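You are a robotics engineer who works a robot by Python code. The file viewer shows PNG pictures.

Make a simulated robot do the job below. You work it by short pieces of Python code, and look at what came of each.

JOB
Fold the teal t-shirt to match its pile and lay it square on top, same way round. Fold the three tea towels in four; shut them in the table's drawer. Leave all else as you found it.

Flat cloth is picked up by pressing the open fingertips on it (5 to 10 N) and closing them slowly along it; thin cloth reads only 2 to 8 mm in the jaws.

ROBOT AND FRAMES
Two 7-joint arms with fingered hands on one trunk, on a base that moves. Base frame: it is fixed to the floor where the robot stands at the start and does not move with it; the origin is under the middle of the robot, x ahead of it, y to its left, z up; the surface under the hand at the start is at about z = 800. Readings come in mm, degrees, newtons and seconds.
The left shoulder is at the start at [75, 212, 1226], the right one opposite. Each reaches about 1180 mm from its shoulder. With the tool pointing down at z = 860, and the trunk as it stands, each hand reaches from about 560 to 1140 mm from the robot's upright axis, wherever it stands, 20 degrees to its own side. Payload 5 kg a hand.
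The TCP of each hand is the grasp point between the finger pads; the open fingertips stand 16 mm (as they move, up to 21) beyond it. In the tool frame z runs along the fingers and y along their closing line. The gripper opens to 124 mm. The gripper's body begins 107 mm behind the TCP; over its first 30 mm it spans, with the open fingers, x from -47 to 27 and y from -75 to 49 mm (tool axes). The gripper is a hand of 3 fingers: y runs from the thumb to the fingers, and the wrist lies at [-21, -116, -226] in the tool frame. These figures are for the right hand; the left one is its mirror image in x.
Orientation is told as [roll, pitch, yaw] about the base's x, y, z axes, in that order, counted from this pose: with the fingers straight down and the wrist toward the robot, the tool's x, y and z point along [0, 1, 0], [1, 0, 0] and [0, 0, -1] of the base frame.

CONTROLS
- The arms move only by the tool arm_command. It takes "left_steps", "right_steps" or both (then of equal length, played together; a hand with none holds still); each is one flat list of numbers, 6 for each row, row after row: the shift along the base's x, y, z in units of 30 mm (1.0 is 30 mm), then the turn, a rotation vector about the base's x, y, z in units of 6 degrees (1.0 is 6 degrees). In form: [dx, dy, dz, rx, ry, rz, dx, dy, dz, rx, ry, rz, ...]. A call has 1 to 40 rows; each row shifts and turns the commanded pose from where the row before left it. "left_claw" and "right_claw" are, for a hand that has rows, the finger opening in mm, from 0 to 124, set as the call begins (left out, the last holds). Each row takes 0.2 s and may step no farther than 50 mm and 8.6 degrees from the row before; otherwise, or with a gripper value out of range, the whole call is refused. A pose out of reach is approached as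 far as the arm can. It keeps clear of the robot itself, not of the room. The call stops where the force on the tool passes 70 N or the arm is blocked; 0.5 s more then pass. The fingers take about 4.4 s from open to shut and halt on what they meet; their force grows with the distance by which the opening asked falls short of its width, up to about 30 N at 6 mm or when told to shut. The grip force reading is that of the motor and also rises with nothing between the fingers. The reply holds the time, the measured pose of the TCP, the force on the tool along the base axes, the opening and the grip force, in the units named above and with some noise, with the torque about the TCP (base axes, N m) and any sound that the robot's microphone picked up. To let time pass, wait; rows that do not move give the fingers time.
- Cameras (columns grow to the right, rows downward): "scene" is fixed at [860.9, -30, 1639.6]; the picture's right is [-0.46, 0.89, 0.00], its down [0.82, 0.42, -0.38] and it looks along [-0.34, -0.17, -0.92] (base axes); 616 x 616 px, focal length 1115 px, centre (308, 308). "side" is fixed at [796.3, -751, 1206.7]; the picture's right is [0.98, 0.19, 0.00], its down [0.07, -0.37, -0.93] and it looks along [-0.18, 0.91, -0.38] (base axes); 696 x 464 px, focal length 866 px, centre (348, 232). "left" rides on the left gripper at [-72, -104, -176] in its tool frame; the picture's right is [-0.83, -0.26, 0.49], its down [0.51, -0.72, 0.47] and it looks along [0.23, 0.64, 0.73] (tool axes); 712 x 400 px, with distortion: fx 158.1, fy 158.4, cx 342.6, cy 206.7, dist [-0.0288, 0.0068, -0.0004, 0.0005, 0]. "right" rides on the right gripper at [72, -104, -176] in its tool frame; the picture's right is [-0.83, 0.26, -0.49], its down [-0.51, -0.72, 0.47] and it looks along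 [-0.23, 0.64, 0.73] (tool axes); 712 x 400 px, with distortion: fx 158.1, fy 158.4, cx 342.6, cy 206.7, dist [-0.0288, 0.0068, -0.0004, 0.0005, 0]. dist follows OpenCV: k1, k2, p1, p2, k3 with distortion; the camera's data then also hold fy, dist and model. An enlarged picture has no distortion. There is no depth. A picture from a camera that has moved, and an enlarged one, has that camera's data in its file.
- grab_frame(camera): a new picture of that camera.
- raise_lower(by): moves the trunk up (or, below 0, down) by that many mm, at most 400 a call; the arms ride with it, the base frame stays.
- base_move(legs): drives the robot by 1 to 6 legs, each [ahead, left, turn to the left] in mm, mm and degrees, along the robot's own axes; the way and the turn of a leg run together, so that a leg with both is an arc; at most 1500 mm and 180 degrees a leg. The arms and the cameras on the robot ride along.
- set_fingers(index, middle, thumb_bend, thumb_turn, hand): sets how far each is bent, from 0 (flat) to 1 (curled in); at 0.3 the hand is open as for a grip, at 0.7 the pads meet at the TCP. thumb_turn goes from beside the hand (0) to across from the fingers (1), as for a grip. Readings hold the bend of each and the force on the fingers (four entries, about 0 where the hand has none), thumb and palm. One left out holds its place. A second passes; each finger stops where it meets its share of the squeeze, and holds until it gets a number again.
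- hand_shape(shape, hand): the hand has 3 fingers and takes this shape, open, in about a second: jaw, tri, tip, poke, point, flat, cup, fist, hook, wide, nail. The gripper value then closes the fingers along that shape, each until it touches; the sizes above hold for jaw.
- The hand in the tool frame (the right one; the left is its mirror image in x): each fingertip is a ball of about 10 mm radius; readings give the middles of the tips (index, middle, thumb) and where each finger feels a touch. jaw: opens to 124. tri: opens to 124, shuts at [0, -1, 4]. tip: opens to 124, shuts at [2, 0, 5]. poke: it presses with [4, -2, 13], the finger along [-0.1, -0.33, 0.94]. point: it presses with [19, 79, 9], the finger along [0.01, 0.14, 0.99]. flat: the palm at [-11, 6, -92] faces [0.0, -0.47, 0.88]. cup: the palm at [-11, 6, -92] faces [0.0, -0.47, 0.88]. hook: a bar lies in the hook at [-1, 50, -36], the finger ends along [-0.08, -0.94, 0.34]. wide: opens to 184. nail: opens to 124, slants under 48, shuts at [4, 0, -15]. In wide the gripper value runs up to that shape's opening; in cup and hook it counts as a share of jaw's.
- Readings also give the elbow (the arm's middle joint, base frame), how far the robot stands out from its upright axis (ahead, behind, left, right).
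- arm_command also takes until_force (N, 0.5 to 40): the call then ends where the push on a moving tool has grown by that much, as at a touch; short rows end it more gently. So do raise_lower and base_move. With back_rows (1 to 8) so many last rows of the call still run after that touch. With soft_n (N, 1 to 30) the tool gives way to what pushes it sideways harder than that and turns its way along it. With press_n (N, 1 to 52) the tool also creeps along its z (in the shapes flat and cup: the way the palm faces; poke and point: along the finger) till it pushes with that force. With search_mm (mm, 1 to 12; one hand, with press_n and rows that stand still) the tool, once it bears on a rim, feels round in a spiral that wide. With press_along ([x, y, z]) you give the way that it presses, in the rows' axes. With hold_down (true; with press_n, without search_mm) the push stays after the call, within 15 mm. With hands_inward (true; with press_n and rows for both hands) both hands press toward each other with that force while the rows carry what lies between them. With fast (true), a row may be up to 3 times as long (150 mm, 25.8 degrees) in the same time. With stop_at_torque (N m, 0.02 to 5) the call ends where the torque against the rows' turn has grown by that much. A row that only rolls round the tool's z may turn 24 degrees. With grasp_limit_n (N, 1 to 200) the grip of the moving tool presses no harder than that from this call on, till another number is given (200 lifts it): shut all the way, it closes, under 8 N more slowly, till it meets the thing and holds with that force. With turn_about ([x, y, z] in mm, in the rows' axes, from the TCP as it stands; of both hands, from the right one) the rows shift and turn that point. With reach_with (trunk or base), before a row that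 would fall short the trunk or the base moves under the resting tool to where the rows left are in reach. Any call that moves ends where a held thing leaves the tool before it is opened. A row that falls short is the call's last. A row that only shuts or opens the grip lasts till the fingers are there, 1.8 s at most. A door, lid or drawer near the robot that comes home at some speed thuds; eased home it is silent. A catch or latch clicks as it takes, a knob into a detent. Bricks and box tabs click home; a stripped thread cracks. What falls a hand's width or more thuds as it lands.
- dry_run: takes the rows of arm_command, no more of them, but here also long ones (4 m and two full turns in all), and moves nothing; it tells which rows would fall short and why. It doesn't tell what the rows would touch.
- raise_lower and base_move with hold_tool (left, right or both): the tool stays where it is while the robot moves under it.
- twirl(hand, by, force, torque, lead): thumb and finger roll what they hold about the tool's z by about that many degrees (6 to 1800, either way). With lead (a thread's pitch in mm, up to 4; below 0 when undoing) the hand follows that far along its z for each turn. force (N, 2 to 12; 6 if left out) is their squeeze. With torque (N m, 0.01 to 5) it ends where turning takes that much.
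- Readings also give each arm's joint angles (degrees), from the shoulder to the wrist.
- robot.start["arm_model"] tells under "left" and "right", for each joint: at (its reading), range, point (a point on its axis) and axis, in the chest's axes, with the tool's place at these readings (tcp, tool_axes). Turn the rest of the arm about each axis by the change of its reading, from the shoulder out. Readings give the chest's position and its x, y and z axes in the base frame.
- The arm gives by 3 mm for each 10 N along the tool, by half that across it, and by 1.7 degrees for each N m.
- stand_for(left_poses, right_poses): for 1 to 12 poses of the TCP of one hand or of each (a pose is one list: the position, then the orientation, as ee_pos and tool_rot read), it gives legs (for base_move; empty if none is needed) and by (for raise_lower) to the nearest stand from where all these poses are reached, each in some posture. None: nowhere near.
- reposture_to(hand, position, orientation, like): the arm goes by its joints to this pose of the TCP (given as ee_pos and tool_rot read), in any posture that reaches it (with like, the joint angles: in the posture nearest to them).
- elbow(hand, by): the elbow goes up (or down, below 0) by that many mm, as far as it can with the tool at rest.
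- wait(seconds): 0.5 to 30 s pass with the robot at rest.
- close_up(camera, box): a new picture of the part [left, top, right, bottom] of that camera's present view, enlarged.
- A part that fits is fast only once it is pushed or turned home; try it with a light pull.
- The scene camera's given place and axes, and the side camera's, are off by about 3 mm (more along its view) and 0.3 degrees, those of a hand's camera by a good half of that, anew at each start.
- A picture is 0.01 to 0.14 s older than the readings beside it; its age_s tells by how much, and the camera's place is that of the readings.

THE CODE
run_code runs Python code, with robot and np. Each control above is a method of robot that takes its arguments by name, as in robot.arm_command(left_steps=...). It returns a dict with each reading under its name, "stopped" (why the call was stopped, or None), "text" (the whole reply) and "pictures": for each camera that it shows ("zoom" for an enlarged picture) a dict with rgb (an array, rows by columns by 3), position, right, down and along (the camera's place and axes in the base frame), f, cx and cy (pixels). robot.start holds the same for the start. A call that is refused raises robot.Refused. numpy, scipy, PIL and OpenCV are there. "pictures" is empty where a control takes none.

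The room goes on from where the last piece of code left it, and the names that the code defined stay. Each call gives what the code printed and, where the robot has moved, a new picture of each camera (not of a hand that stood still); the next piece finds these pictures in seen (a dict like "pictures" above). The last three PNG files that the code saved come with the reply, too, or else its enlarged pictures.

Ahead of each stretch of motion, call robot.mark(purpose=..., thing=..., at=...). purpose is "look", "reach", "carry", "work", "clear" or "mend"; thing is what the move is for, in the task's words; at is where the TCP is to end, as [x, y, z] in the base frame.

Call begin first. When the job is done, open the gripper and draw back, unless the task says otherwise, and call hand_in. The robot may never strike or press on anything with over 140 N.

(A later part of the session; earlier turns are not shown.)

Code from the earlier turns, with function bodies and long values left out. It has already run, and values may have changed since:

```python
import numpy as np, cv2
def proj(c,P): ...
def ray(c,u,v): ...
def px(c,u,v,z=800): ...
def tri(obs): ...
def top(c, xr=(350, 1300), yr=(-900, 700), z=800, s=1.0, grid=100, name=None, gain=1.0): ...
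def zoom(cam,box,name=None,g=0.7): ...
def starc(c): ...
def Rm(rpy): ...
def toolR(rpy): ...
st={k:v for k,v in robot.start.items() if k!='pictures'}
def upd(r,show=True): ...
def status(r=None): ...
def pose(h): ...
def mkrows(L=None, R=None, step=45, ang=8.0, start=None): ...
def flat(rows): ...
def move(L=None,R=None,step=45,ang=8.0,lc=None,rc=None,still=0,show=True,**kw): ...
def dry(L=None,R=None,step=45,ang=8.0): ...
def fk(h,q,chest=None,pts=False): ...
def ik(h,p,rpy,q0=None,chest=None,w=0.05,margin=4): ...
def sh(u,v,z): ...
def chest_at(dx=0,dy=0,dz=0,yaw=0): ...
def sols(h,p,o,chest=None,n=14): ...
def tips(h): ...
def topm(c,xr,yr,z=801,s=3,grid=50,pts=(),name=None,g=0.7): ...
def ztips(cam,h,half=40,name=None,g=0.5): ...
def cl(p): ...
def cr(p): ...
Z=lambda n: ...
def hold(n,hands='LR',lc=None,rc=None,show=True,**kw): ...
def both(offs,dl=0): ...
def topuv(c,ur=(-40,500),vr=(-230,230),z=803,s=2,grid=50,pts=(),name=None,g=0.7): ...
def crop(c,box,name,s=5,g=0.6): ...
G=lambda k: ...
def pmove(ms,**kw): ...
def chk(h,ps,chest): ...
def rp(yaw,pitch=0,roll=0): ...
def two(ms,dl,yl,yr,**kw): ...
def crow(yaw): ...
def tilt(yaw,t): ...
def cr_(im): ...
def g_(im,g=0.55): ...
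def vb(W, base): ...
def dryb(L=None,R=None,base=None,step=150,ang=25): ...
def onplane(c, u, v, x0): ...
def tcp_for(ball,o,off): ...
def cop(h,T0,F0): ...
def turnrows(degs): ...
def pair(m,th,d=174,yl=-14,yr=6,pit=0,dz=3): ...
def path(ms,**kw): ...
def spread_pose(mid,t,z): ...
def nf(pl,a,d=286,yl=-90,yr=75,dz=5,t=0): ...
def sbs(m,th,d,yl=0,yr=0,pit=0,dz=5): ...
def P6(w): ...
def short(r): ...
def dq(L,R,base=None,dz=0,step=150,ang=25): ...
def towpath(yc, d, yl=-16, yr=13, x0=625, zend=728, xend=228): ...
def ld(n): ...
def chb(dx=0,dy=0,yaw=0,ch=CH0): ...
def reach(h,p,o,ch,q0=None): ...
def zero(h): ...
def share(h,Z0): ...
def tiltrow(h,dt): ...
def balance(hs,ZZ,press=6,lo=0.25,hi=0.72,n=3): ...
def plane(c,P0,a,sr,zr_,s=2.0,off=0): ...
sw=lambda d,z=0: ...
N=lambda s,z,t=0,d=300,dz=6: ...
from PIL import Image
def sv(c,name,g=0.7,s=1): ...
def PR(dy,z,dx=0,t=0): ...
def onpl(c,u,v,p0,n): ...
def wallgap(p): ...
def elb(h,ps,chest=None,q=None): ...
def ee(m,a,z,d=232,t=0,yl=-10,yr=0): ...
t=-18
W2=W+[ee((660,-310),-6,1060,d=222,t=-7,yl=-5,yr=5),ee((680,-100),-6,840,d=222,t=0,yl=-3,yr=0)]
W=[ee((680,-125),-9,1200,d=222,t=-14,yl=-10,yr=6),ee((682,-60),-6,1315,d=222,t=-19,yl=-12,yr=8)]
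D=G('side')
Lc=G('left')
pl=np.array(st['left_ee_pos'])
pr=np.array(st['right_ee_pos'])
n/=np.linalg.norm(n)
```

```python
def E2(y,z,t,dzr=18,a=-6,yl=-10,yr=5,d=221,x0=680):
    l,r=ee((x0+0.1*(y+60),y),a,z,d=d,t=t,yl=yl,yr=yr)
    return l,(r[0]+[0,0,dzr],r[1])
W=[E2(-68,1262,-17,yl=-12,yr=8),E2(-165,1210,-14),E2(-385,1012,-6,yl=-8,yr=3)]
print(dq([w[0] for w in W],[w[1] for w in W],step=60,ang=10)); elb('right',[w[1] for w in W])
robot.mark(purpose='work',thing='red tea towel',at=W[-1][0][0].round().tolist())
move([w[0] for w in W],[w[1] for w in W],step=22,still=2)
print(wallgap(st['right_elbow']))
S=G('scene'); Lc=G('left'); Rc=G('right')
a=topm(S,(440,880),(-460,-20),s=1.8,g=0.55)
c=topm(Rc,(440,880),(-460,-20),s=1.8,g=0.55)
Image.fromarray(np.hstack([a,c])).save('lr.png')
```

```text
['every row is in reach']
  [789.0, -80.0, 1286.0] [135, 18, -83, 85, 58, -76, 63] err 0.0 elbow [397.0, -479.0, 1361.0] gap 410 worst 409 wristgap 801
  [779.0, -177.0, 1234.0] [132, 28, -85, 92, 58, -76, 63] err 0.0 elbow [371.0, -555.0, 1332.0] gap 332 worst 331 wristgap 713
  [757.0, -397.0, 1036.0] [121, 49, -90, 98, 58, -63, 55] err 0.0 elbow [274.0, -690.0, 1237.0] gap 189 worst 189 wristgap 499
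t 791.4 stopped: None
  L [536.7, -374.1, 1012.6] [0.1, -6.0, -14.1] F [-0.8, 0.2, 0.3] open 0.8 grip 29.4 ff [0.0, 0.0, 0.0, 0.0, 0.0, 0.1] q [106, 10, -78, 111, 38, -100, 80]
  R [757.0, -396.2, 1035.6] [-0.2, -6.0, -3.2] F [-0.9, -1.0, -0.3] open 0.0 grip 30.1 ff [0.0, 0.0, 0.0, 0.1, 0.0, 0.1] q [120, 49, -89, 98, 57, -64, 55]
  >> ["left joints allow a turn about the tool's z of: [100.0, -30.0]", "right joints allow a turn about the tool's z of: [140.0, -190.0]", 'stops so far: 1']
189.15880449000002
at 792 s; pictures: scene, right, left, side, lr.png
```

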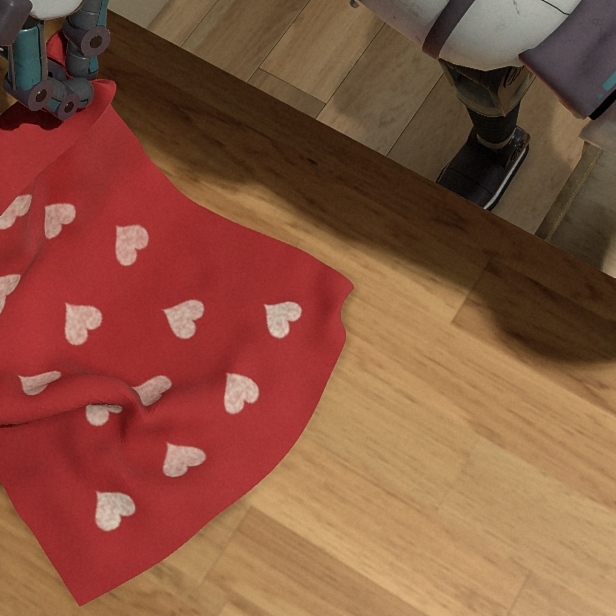

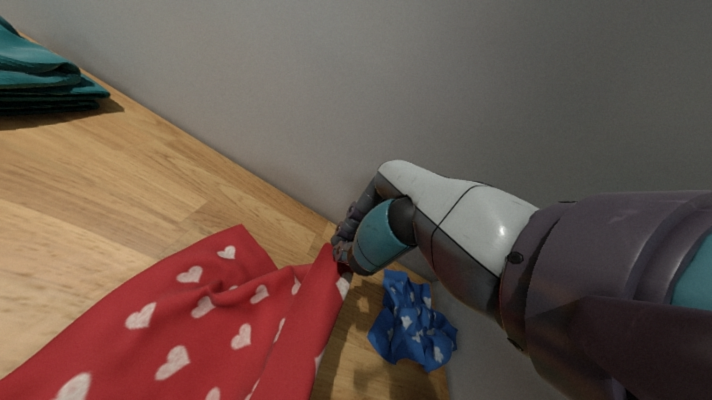

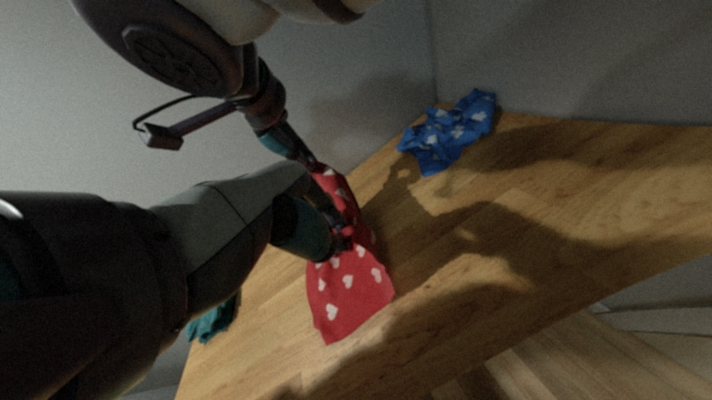

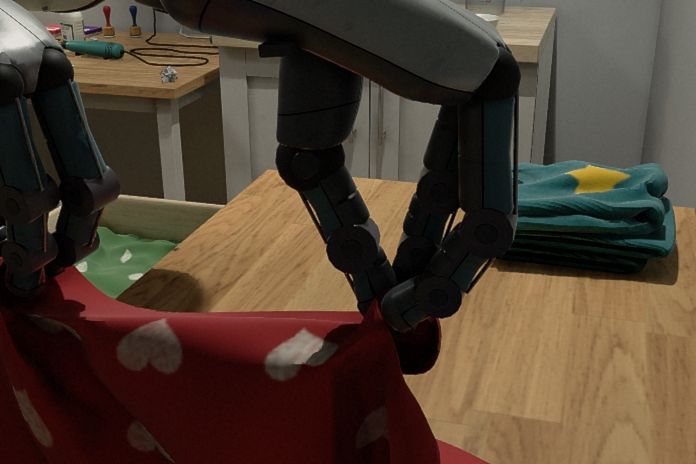

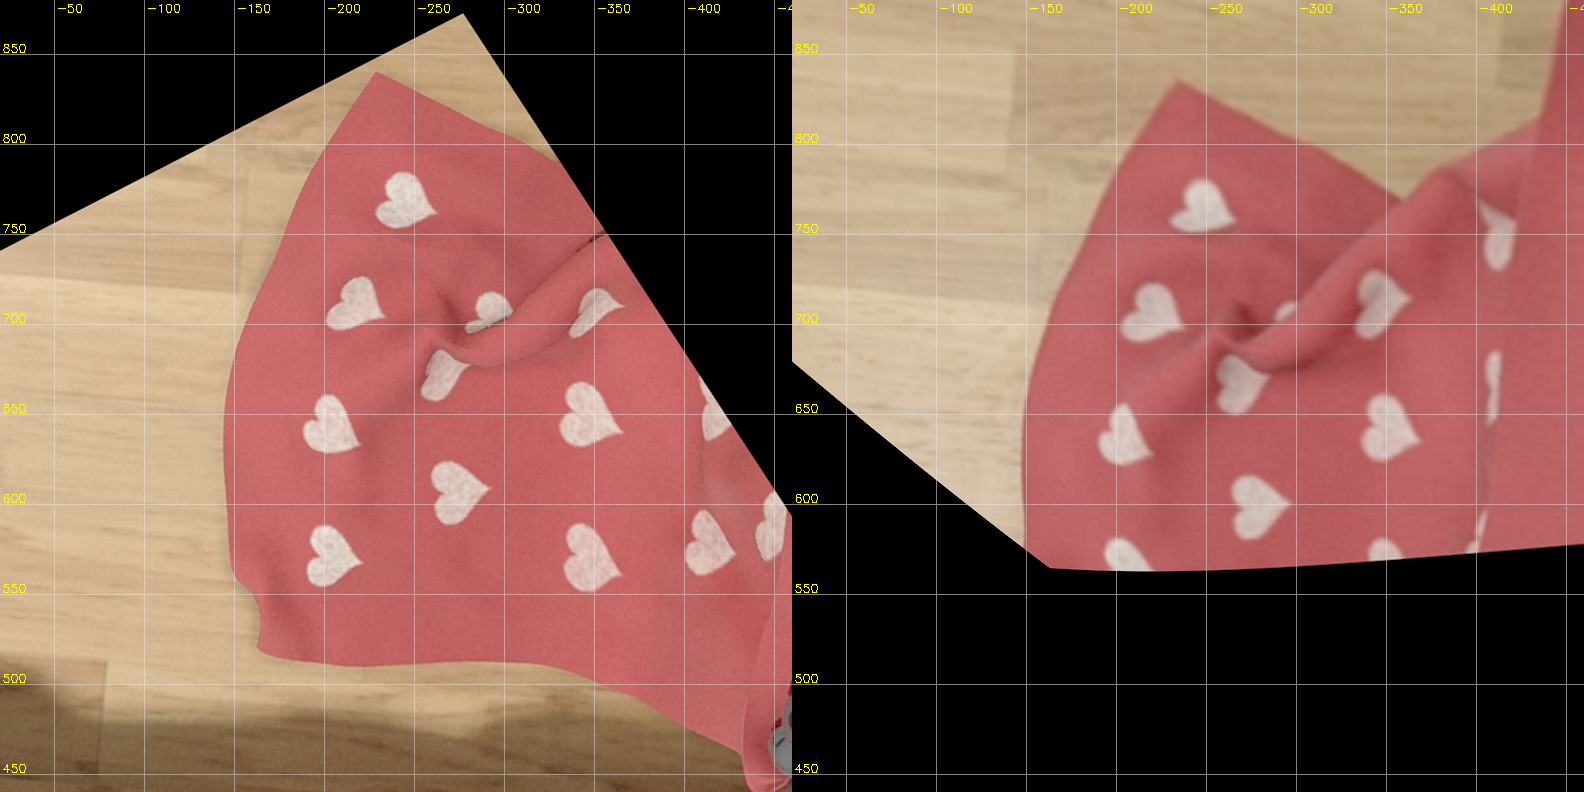

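```python
W=[E2(-460,1012,-6,yl=-8,yr=3,x0=690)]
print(dq([w[0] for w in W],[w[1] for w in W],step=60,ang=10)); elb('right',[w[1] for w in W])
move([w[0] for w in W],[w[1] for w in W],step=15,still=1)
print(wallgap(st['right_elbow']))
S=G('scene'); Lc=G('left'); Rc=G('right')
a=topm(S,(440,880),(-540,-100),s=1.8,g=0.55)
c=topm(Rc,(440,880),(-540,-100),s=1.8,g=0.55)
Image.fromarray(np.hstack([a,c])).save('lr.png')
```

```text
['every row is in reach']
  [760.0, -472.0, 1036.0] [119, 54, -89, 95, 61, -60, 47] err 0.0 elbow [242.0, -715.0, 1230.0] gap 161 worst 161 wristgap 425
t 793.7 stopped: None
  L [540.0, -448.0, 1011.5] [0.1, -6.1, -14.1] F [-0.2, 0.2, 0.4] open 0.8 grip 29.6 ff [0.1, 0.0, 0.0, 0.0, 0.0, 0.0] q [106, 2, -78, 102, 36, -99, 80]
  R [760.1, -472.2, 1035.7] [0.1, -5.7, -2.7] F [-0.8, -0.9, 0.0] open 0.0 grip 30.2 ff [0.0, 0.0, 0.1, 0.0, 0.0, 0.0] q [119, 54, -88, 94, 62, -60, 46]
  >> ["left joints allow a turn about the tool's z of: [100.0, -20.0]", "right joints allow a turn about the tool's z of: [150.0, -120.0]", 'stops so far: 1']
161.0206212
at 794 s; pictures: scene, right, left, side, lr.png
```

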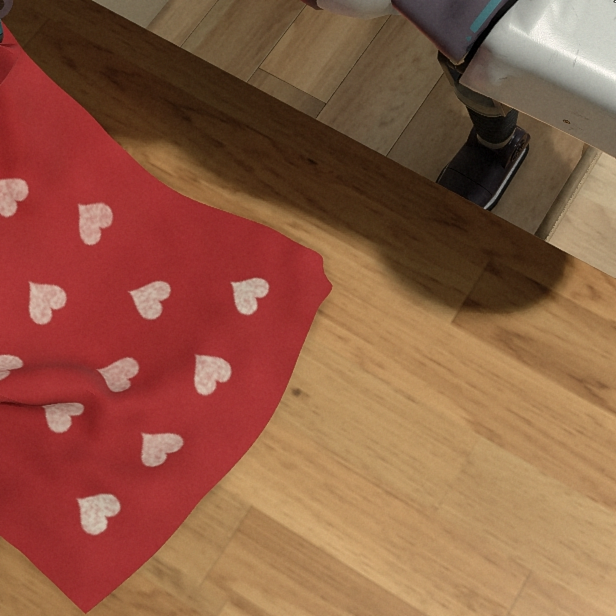

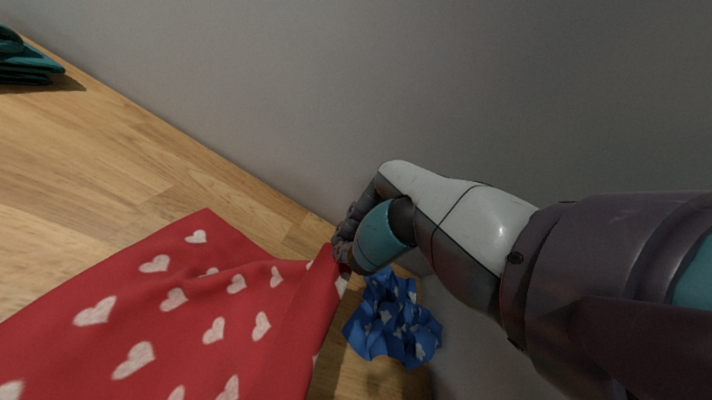

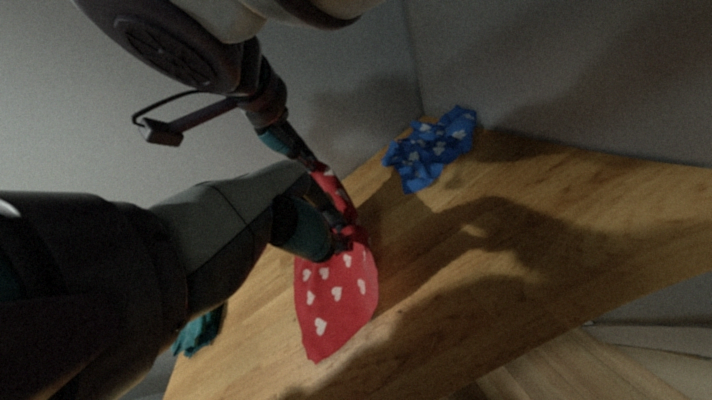

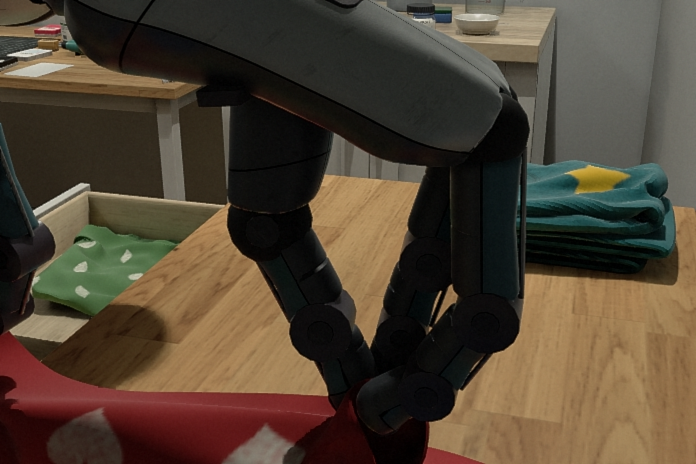

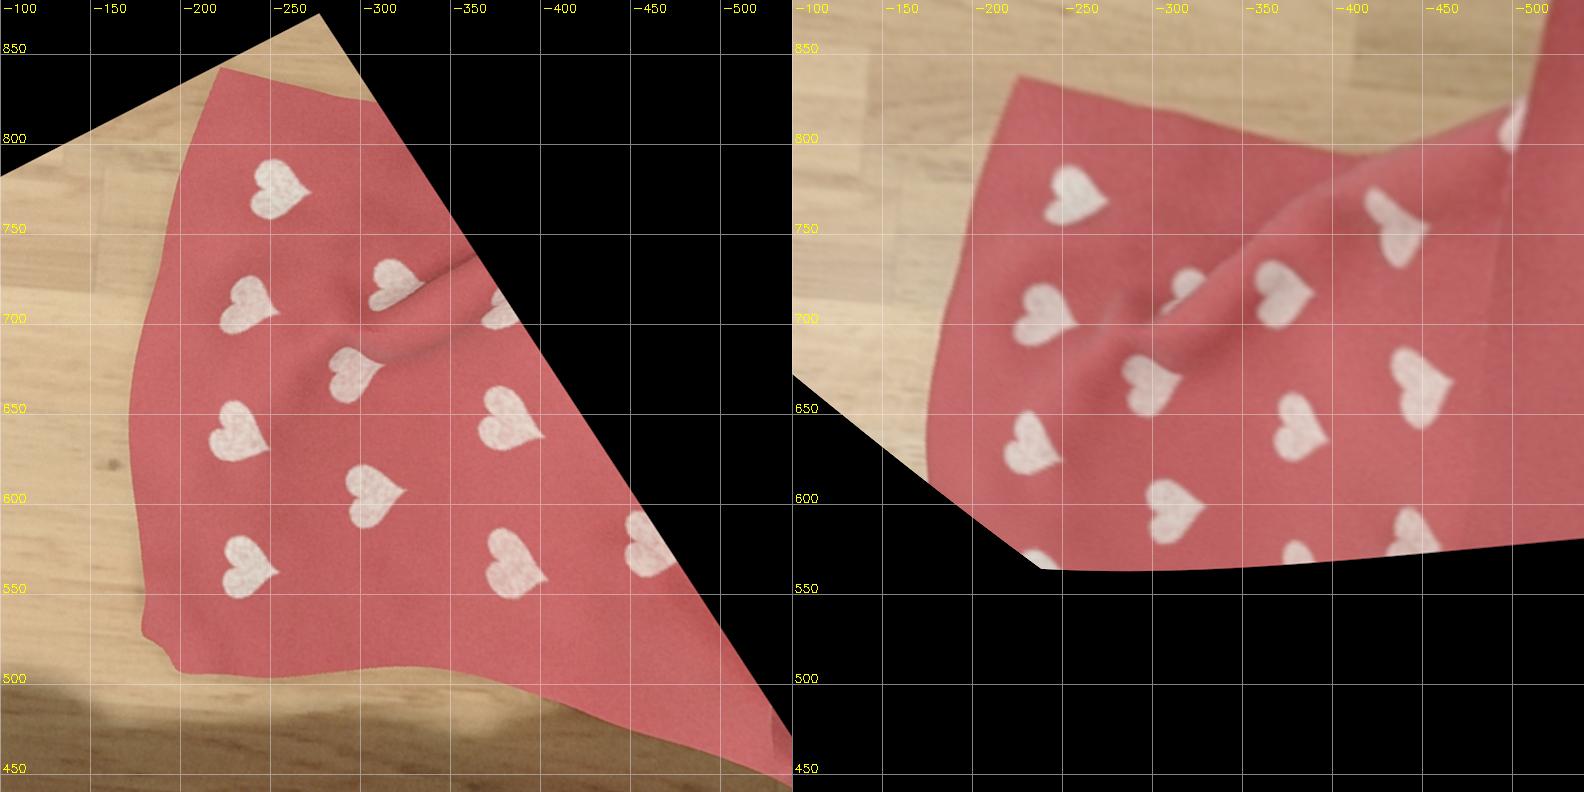

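```python
W=[E2(-500,1012,-6,yl=-10,yr=3,x0=697)]
print(dq([w[0] for w in W],[w[1] for w in W],step=60,ang=10)); elb('right',[w[1] for w in W])
move([w[0] for w in W],[w[1] for w in W],step=14,still=1)
print(wallgap(st['right_elbow']))
S=G('scene'); Lc=G('left'); Rc=G('right')
a=topm(S,(440,880),(-580,-140),s=1.8,g=0.55)
c=topm(Rc,(440,880),(-580,-140),s=1.8,g=0.55)
Image.fromarray(np.hstack([a,c])).save('lr.png')
zl=zoom('left',[260,140,460,390],'z2.png',0.45)
```

```text
['every row is in reach']
  [763.0, -512.0, 1036.0] [119, 56, -88, 92, 63, -58, 42] err 0.0 elbow [228.0, -725.0, 1229.0] gap 150 worst 150 wristgap 385
t 795.4 stopped: None
  L [543.1, -488.5, 1012.5] [-0.3, -6.0, -15.9] F [-0.5, 0.1, 0.2] open 0.8 grip 30.0 ff [0.0, 0.1, 0.0, 0.0, 0.0, 0.0] q [107, -2, -79, 96, 36, -96, 78]
  R [763.1, -511.1, 1034.7] [-0.1, -6.3, -3.1] F [-0.8, -0.6, 0.0] open 0.0 grip 30.0 ff [0.1, 0.2, 0.0, 0.0, 0.0, 0.0] q [120, 56, -89, 93, 63, -57, 42]
  >> ["left joints allow a turn about the tool's z of: [90.0, -10.0]", "right joints allow a turn about the tool's z of: [160.0, -110.0]", 'stops so far: 1']
149.95709979000003
at 796 s; pictures: scene, right, left, side, lr.png, z2.png
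```

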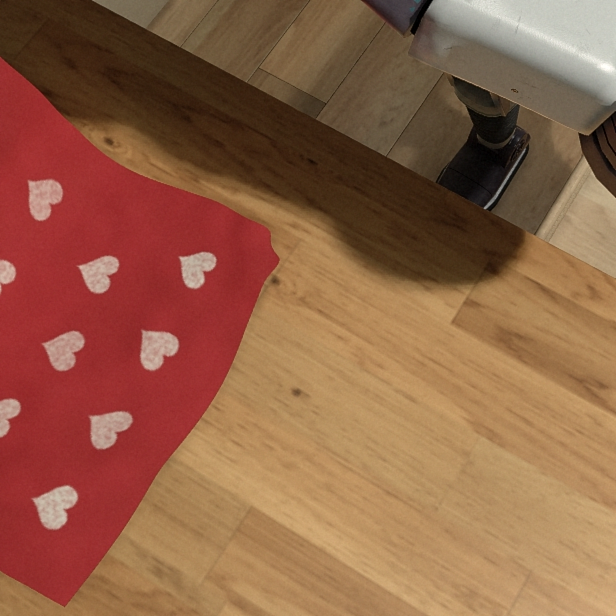

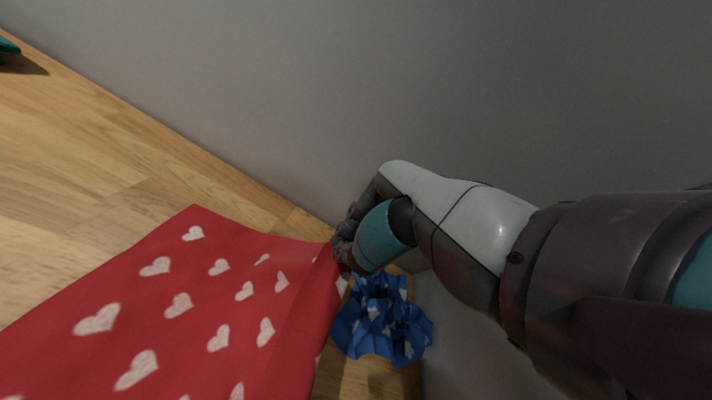

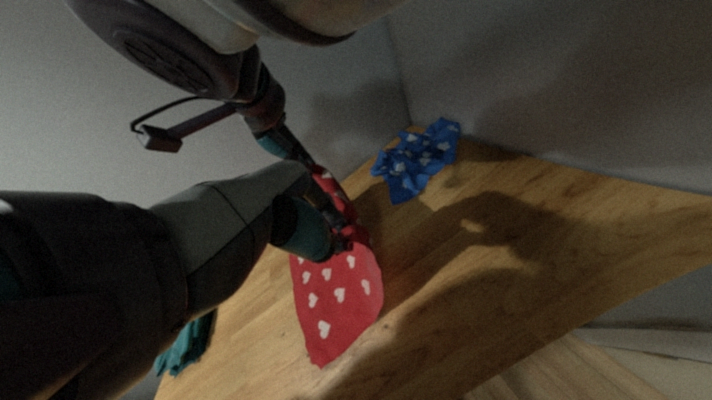

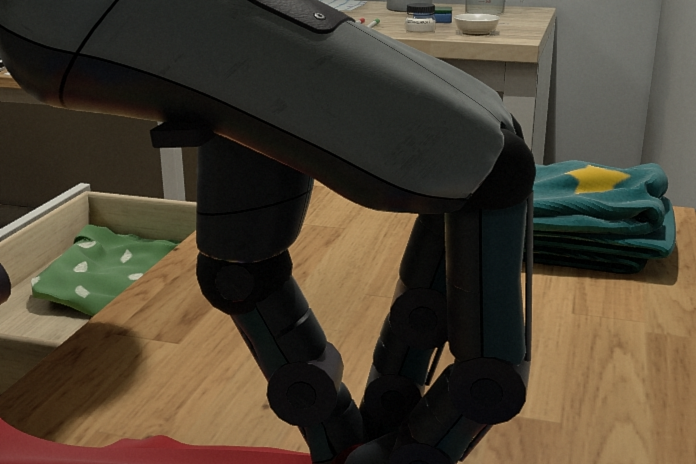

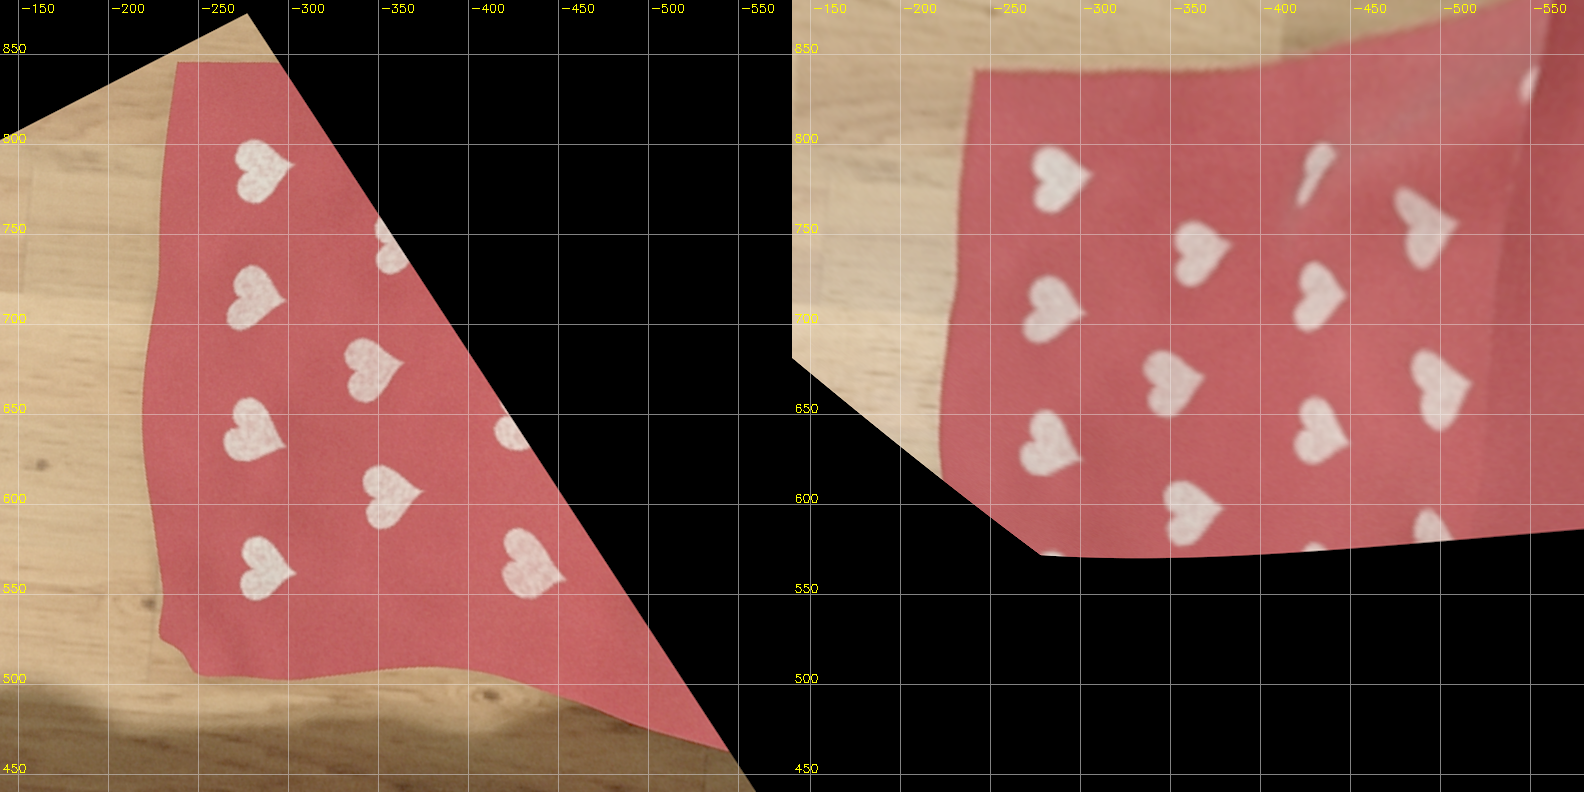

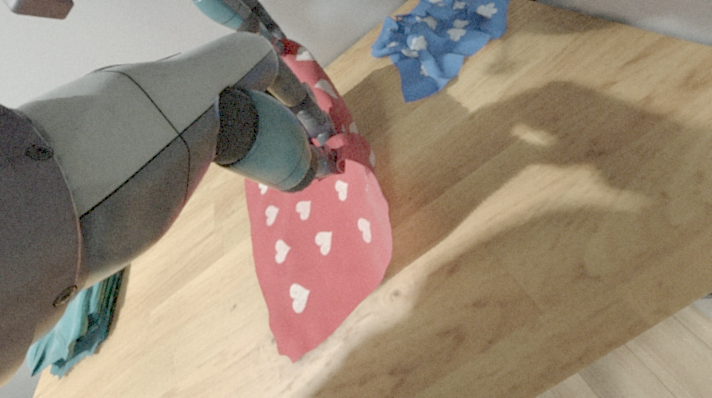

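```python
L=[((544,-490,990),tilt(-15,-5)),((545,-410,958),tilt(-12,-3)),((546,-356,902),tilt(-8,-1)),((546,-330,866),tilt(-6,0))]
R=[((764,-500,1014),tilt(-2,-5)),((765,-402,980),tilt(0,-3)),((766,-342,915),tilt(0,-1)),((766,-312,872),tilt(0,0))]
print([round(np.linalg.norm(np.array(l[0])-r[0]+[0,0,5.5]),1) for l,r in zip(L,R)])
print(dq(L,R,step=60,ang=10)); elb('right',R); elb('left',L)
robot.mark(purpose='work',thing='red tea towel',at=[546,-315,835])
move(L,R,step=18,still=2)
S=G('scene'); Lc=G('left'); Rc=G('right')
a=topm(S,(440,880),(-580,-140),s=1.8,g=0.55)
c=topm(Lc,(440,880),(-580,-140),s=1.8,g=0.55)
Image.fromarray(np.hstack([a,c])).save('lr.png')
zl=zoom('left',[290,100,560,320],'z2.png',0.45)
zr=zoom('right',[200,170,500,400],'z1.png',0.45)
```

```text
[np.float64(221.0), np.float64(220.8), np.float64(220.6), np.float64(220.7)]
['every row is in reach']
  [764, -500, 1014] [118, 55, -90, 92, 63, -57, 42] err 0.0 elbow [235.0, -720.0, 1225.0] gap 155 worst 155 wristgap 394
  [765, -402, 980] [117, 48, -91, 94, 60, -59, 50] err 0.0 elbow [280.0, -685.0, 1215.0] gap 195 worst 195 wristgap 488
  [766, -342, 915] [113, 42, -93, 93, 55, -59, 56] err 0.0 elbow [313.0, -651.0, 1187.0] gap 231 worst 231 wristgap 549
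  [766, -312, 872] [110, 39, -94, 91, 52, -59, 59] err 0.0 elbow [329.0, -630.0, 1167.0] gap 253 worst 253 wristgap 579
  [544, -490, 990] [106, -2, -80, 95, 36, -95, 79] err 0.0 elbow [463.0, -1.0, 1125.0] gap 893 worst 469 wristgap 457
  [545, -410, 958] [103, 6, -80, 104, 36, -97, 81] err 0.0 elbow [467.0, 72.0, 1101.0] gap 965 worst 469 wristgap 529
  [546, -356, 902] [99, 12, -82, 107, 34, -97, 85] err 0.0 elbow [458.0, 120.0, 1069.0] gap 1013 worst 470 wristgap 574
  [546, -330, 866] [96, 15, -84, 108, 32, -96, 86] err 0.0 elbow [449.0, 144.0, 1050.0] gap 1036 worst 472 wristgap 595
t 799.5 stopped: None
  L [545.8, -330.6, 866.7] [0.0, 0.1, -6.1] F [-0.6, 0.2, 0.4] open 0.8 grip 30.2 ff [0.1, 0.0, 0.1, 0.0, 0.0, 0.1] q [99, 15, -87, 108, 35, -94, 89]
  R [766.1, -312.9, 872.8] [0.2, 0.2, 0.2] F [-0.9, -1.1, 0.1] open 0.0 grip 30.0 ff [0.0, 0.0, 0.0, 0.1, 0.1, 0.1] q [110, 39, -94, 91, 53, -58, 58]
  >> ["left joints allow a turn about the tool's z of: [100.0, -30.0]", "right joints allow a turn about the tool's z of: [140.0, -140.0]", 'stops so far: 1']
at 800 s; pictures: scene, right, left, side, lr.png, z2.png, z1.png
```

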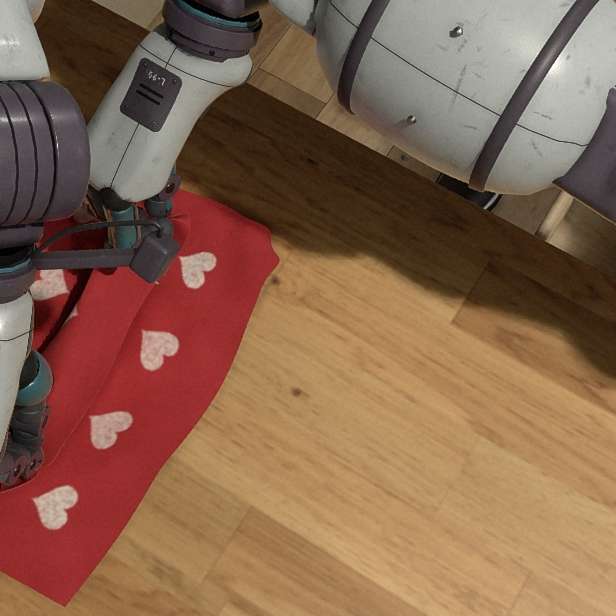

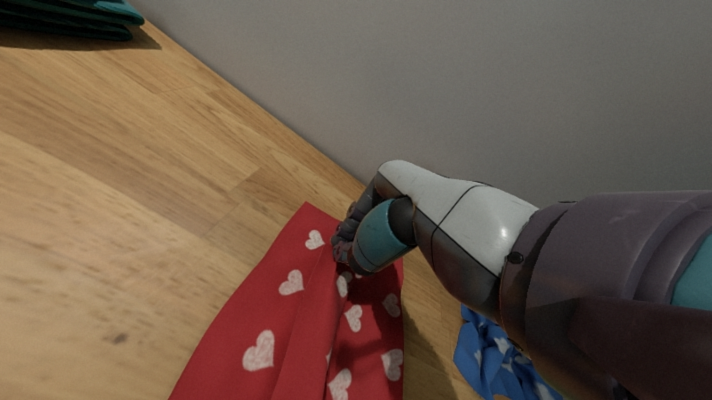

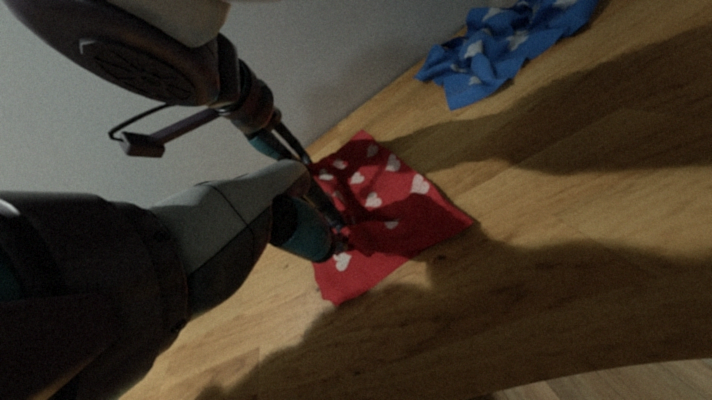

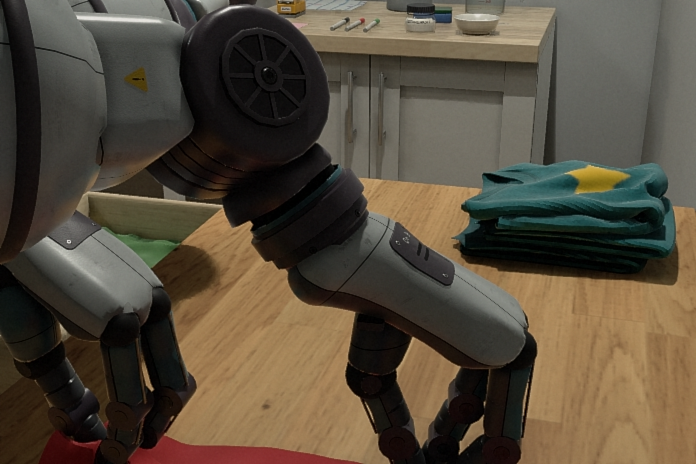

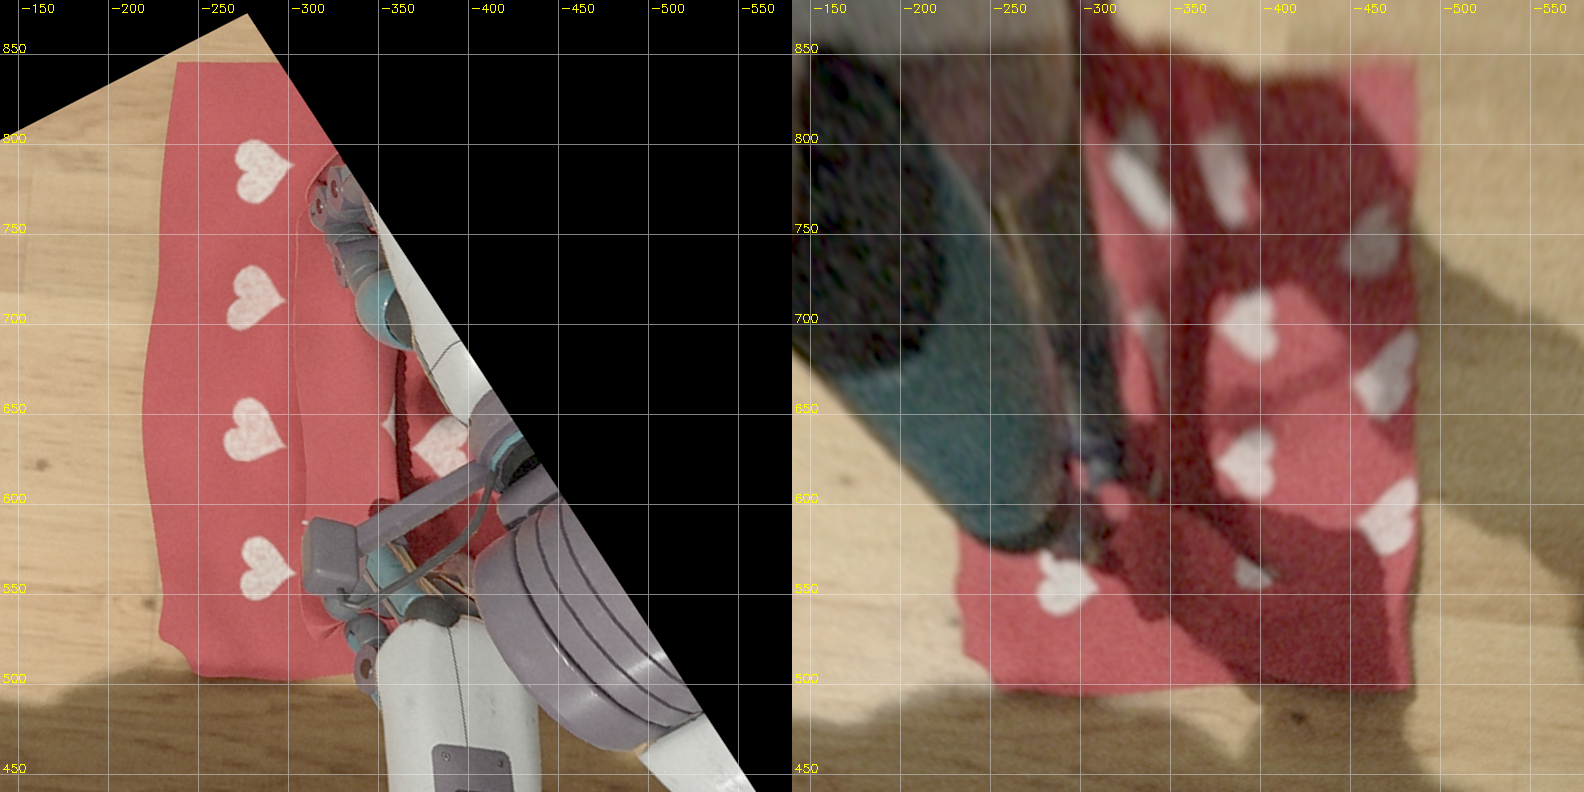

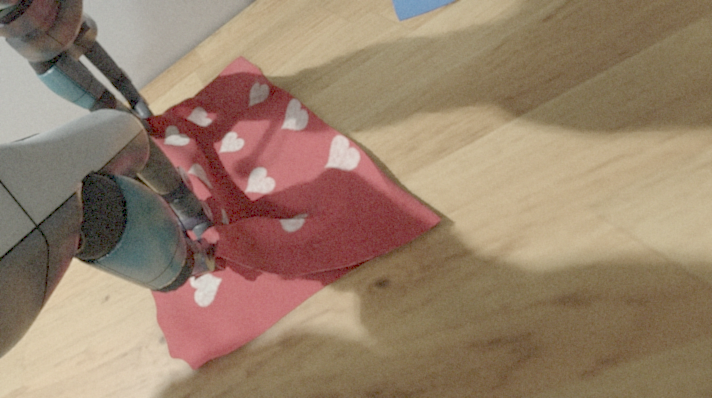

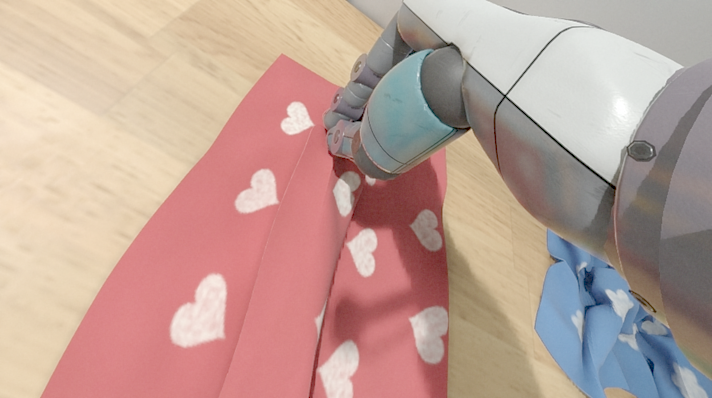

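```python
L=[((547,-305,850),tilt(-5,0)),((547,-293,834),tilt(-4,0))]
R=[((767,-286,856),tilt(0,0)),((767,-274,840),tilt(0,0))]
move(L,R,step=12,still=2)
S=G('scene'); Lc=G('left'); Rc=G('right')
a=topm(S,(440,880),(-580,-140),s=1.8,g=0.55)
c=topm(Lc,(440,880),(-580,-140),s=1.8,g=0.55)
Image.fromarray(np.hstack([a,c])).save('lr.png')
zl=zoom('left',[290,100,560,320],'z2.png',0.45)
zr=zoom('right',[200,170,500,400],'z1.png',0.45)
```

```text
t 801.3 stopped: None
  L [547.3, -292.9, 833.5] [0.0, 0.0, -4.1] F [-0.6, 0.2, 0.8] open 0.8 grip 30.1 ff [0.1, 0.0, 0.0, 0.1, 0.0, 0.1] q [97, 19, -88, 110, 32, -93, 90]
  R [767.3, -273.5, 839.8] [-0.3, 0.0, -0.3] F [-0.9, -0.8, -0.3] open 0.0 grip 30.0 ff [0.1, 0.1, 0.0, 0.1, 0.0, 0.0] q [108, 35, -95, 89, 49, -59, 63]
  >> ["left joints allow a turn about the tool's z of: [100.0, -30.0]", "right joints allow a turn about the tool's z of: [130.0, -140.0]", 'stops so far: 1']
at 801 s; pictures: scene, right, left, side, lr.png, z2.png, z1.png
```

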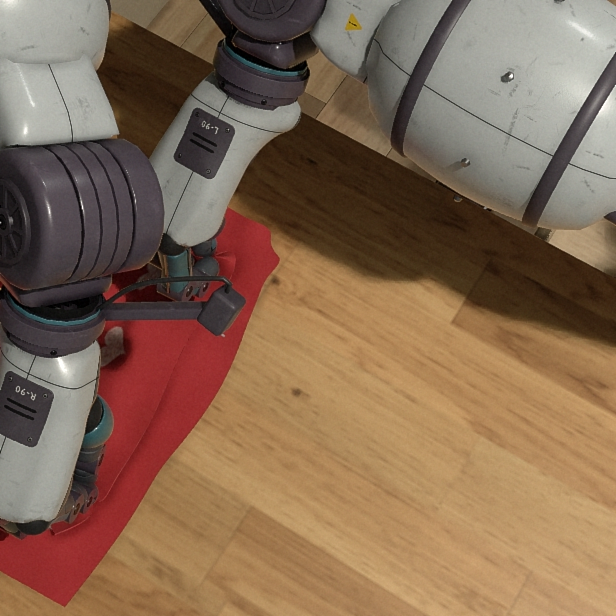

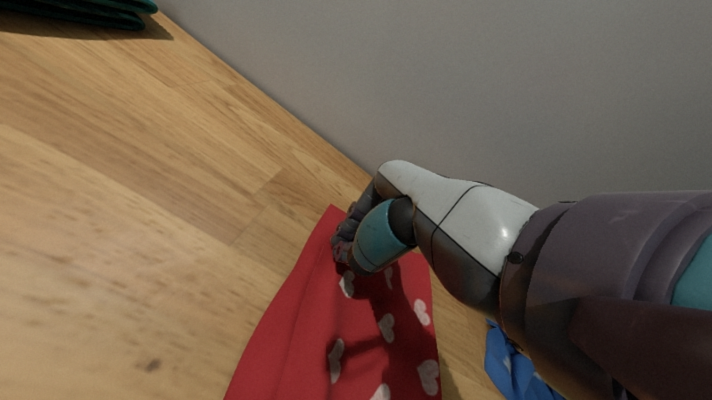

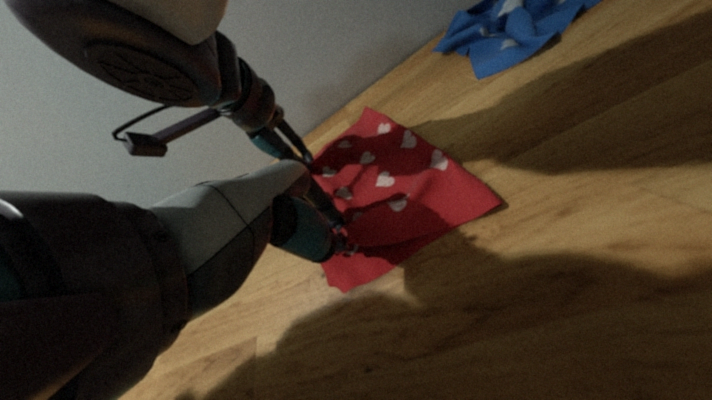

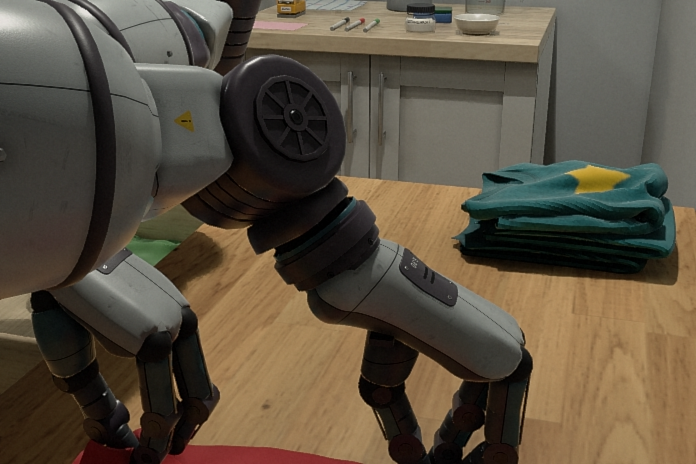

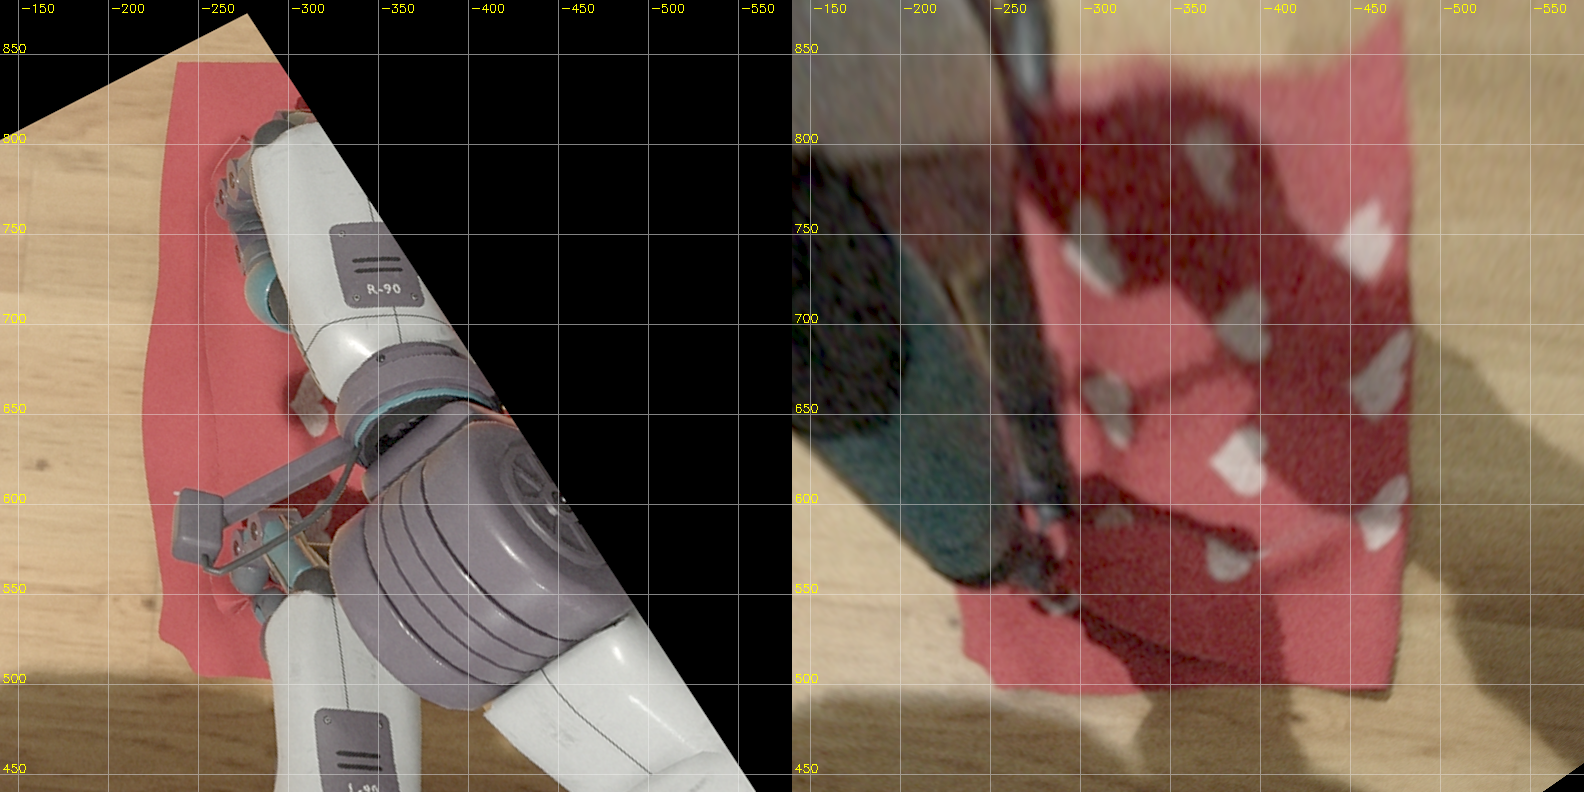

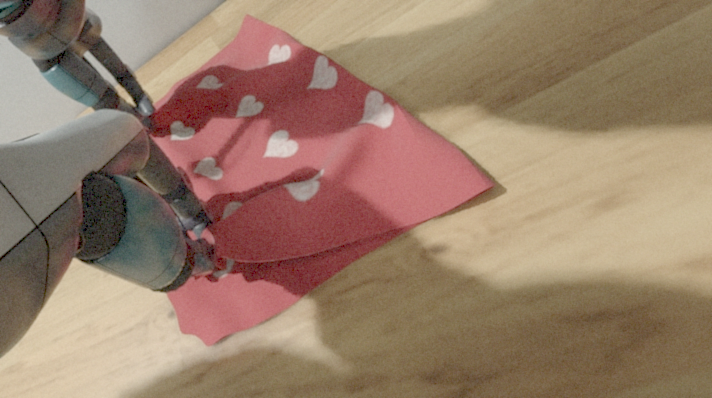

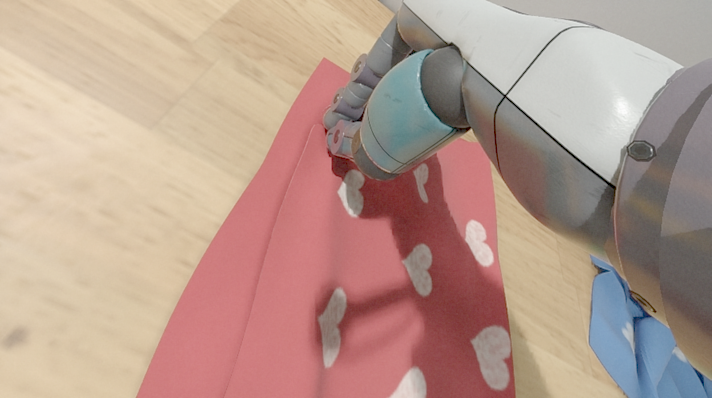

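```python
robot.mark(purpose='clear',thing='red tea towel',at=[547,-293,880])
hold(7,lc=54,rc=54,show=False)
L=[((547,-293,872),tilt(-4,0)),((590,-275,890),tilt(-9,0)),((650,-250,885),tilt(-15,0))]
R=[((767,-274,878),tilt(0,0)),((745,-380,895),tilt(6,0)),((672,-455,890),tilt(14,0))]
print(dq(L,R,step=40,ang=10)); elb('right',R)
robot.mark(purpose='reach',thing='red tea towel',at=[665,-252,815])
move(L,R,step=32,lc=58,rc=58,still=1)
S=G('scene'); Lc=G('left'); Rc=G('right')
a=topm(S,(440,880),(-540,-180),s=1.7,g=0.55)
b=topm(Lc,(440,880),(-540,-180),s=1.7,g=0.55)
c=topm(Rc,(440,880),(-540,-180),s=1.7,g=0.55)
Image.fromarray(np.hstack([a,b,c])).save('lr.png')
```

```text
['every row is in reach']
  [767, -274, 878] [111, 35, -94, 91, 52, -61, 61] err 0.0 elbow [346.0, -610.0, 1168.0] gap 275 worst 275 wristgap 617
  [745, -380, 895] [112, 47, -93, 94, 59, -54, 46] err 0.0 elbow [284.0, -680.0, 1182.0] gap 200 worst 200 wristgap 498
  [672, -455, 890] [111, 59, -94, 102, 65, -48, 32] err 0.0 elbow [198.0, -742.0, 1188.0] gap 131 worst 130 wristgap 401
t 806.5 stopped: None
  L [650.2, -249.5, 885.1] [0.1, 0.1, -14.8] F [-0.9, 0.1, 0.6] open 57.0 grip 0.0 ff [0.1, 0.0, 0.0, 0.0, 0.0, 0.1] q [103, 26, -84, 104, 41, -78, 70]
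  R [671.6, -455.3, 890.3] [0.2, -0.1, 14.1] F [-0.6, -0.8, 0.1] open 57.8 grip 0.0 ff [0.1, 0.0, 0.0, 0.1, 0.0, 0.0] q [112, 60, -95, 102, 66, -47, 32]
  >> ["left joints allow a turn about the tool's z of: [220.0, -110.0]", "right joints allow a turn about the tool's z of: [150.0, -180.0]", 'stops so far: 1']
at 807 s; pictures: scene, right, left, side, lr.png
```

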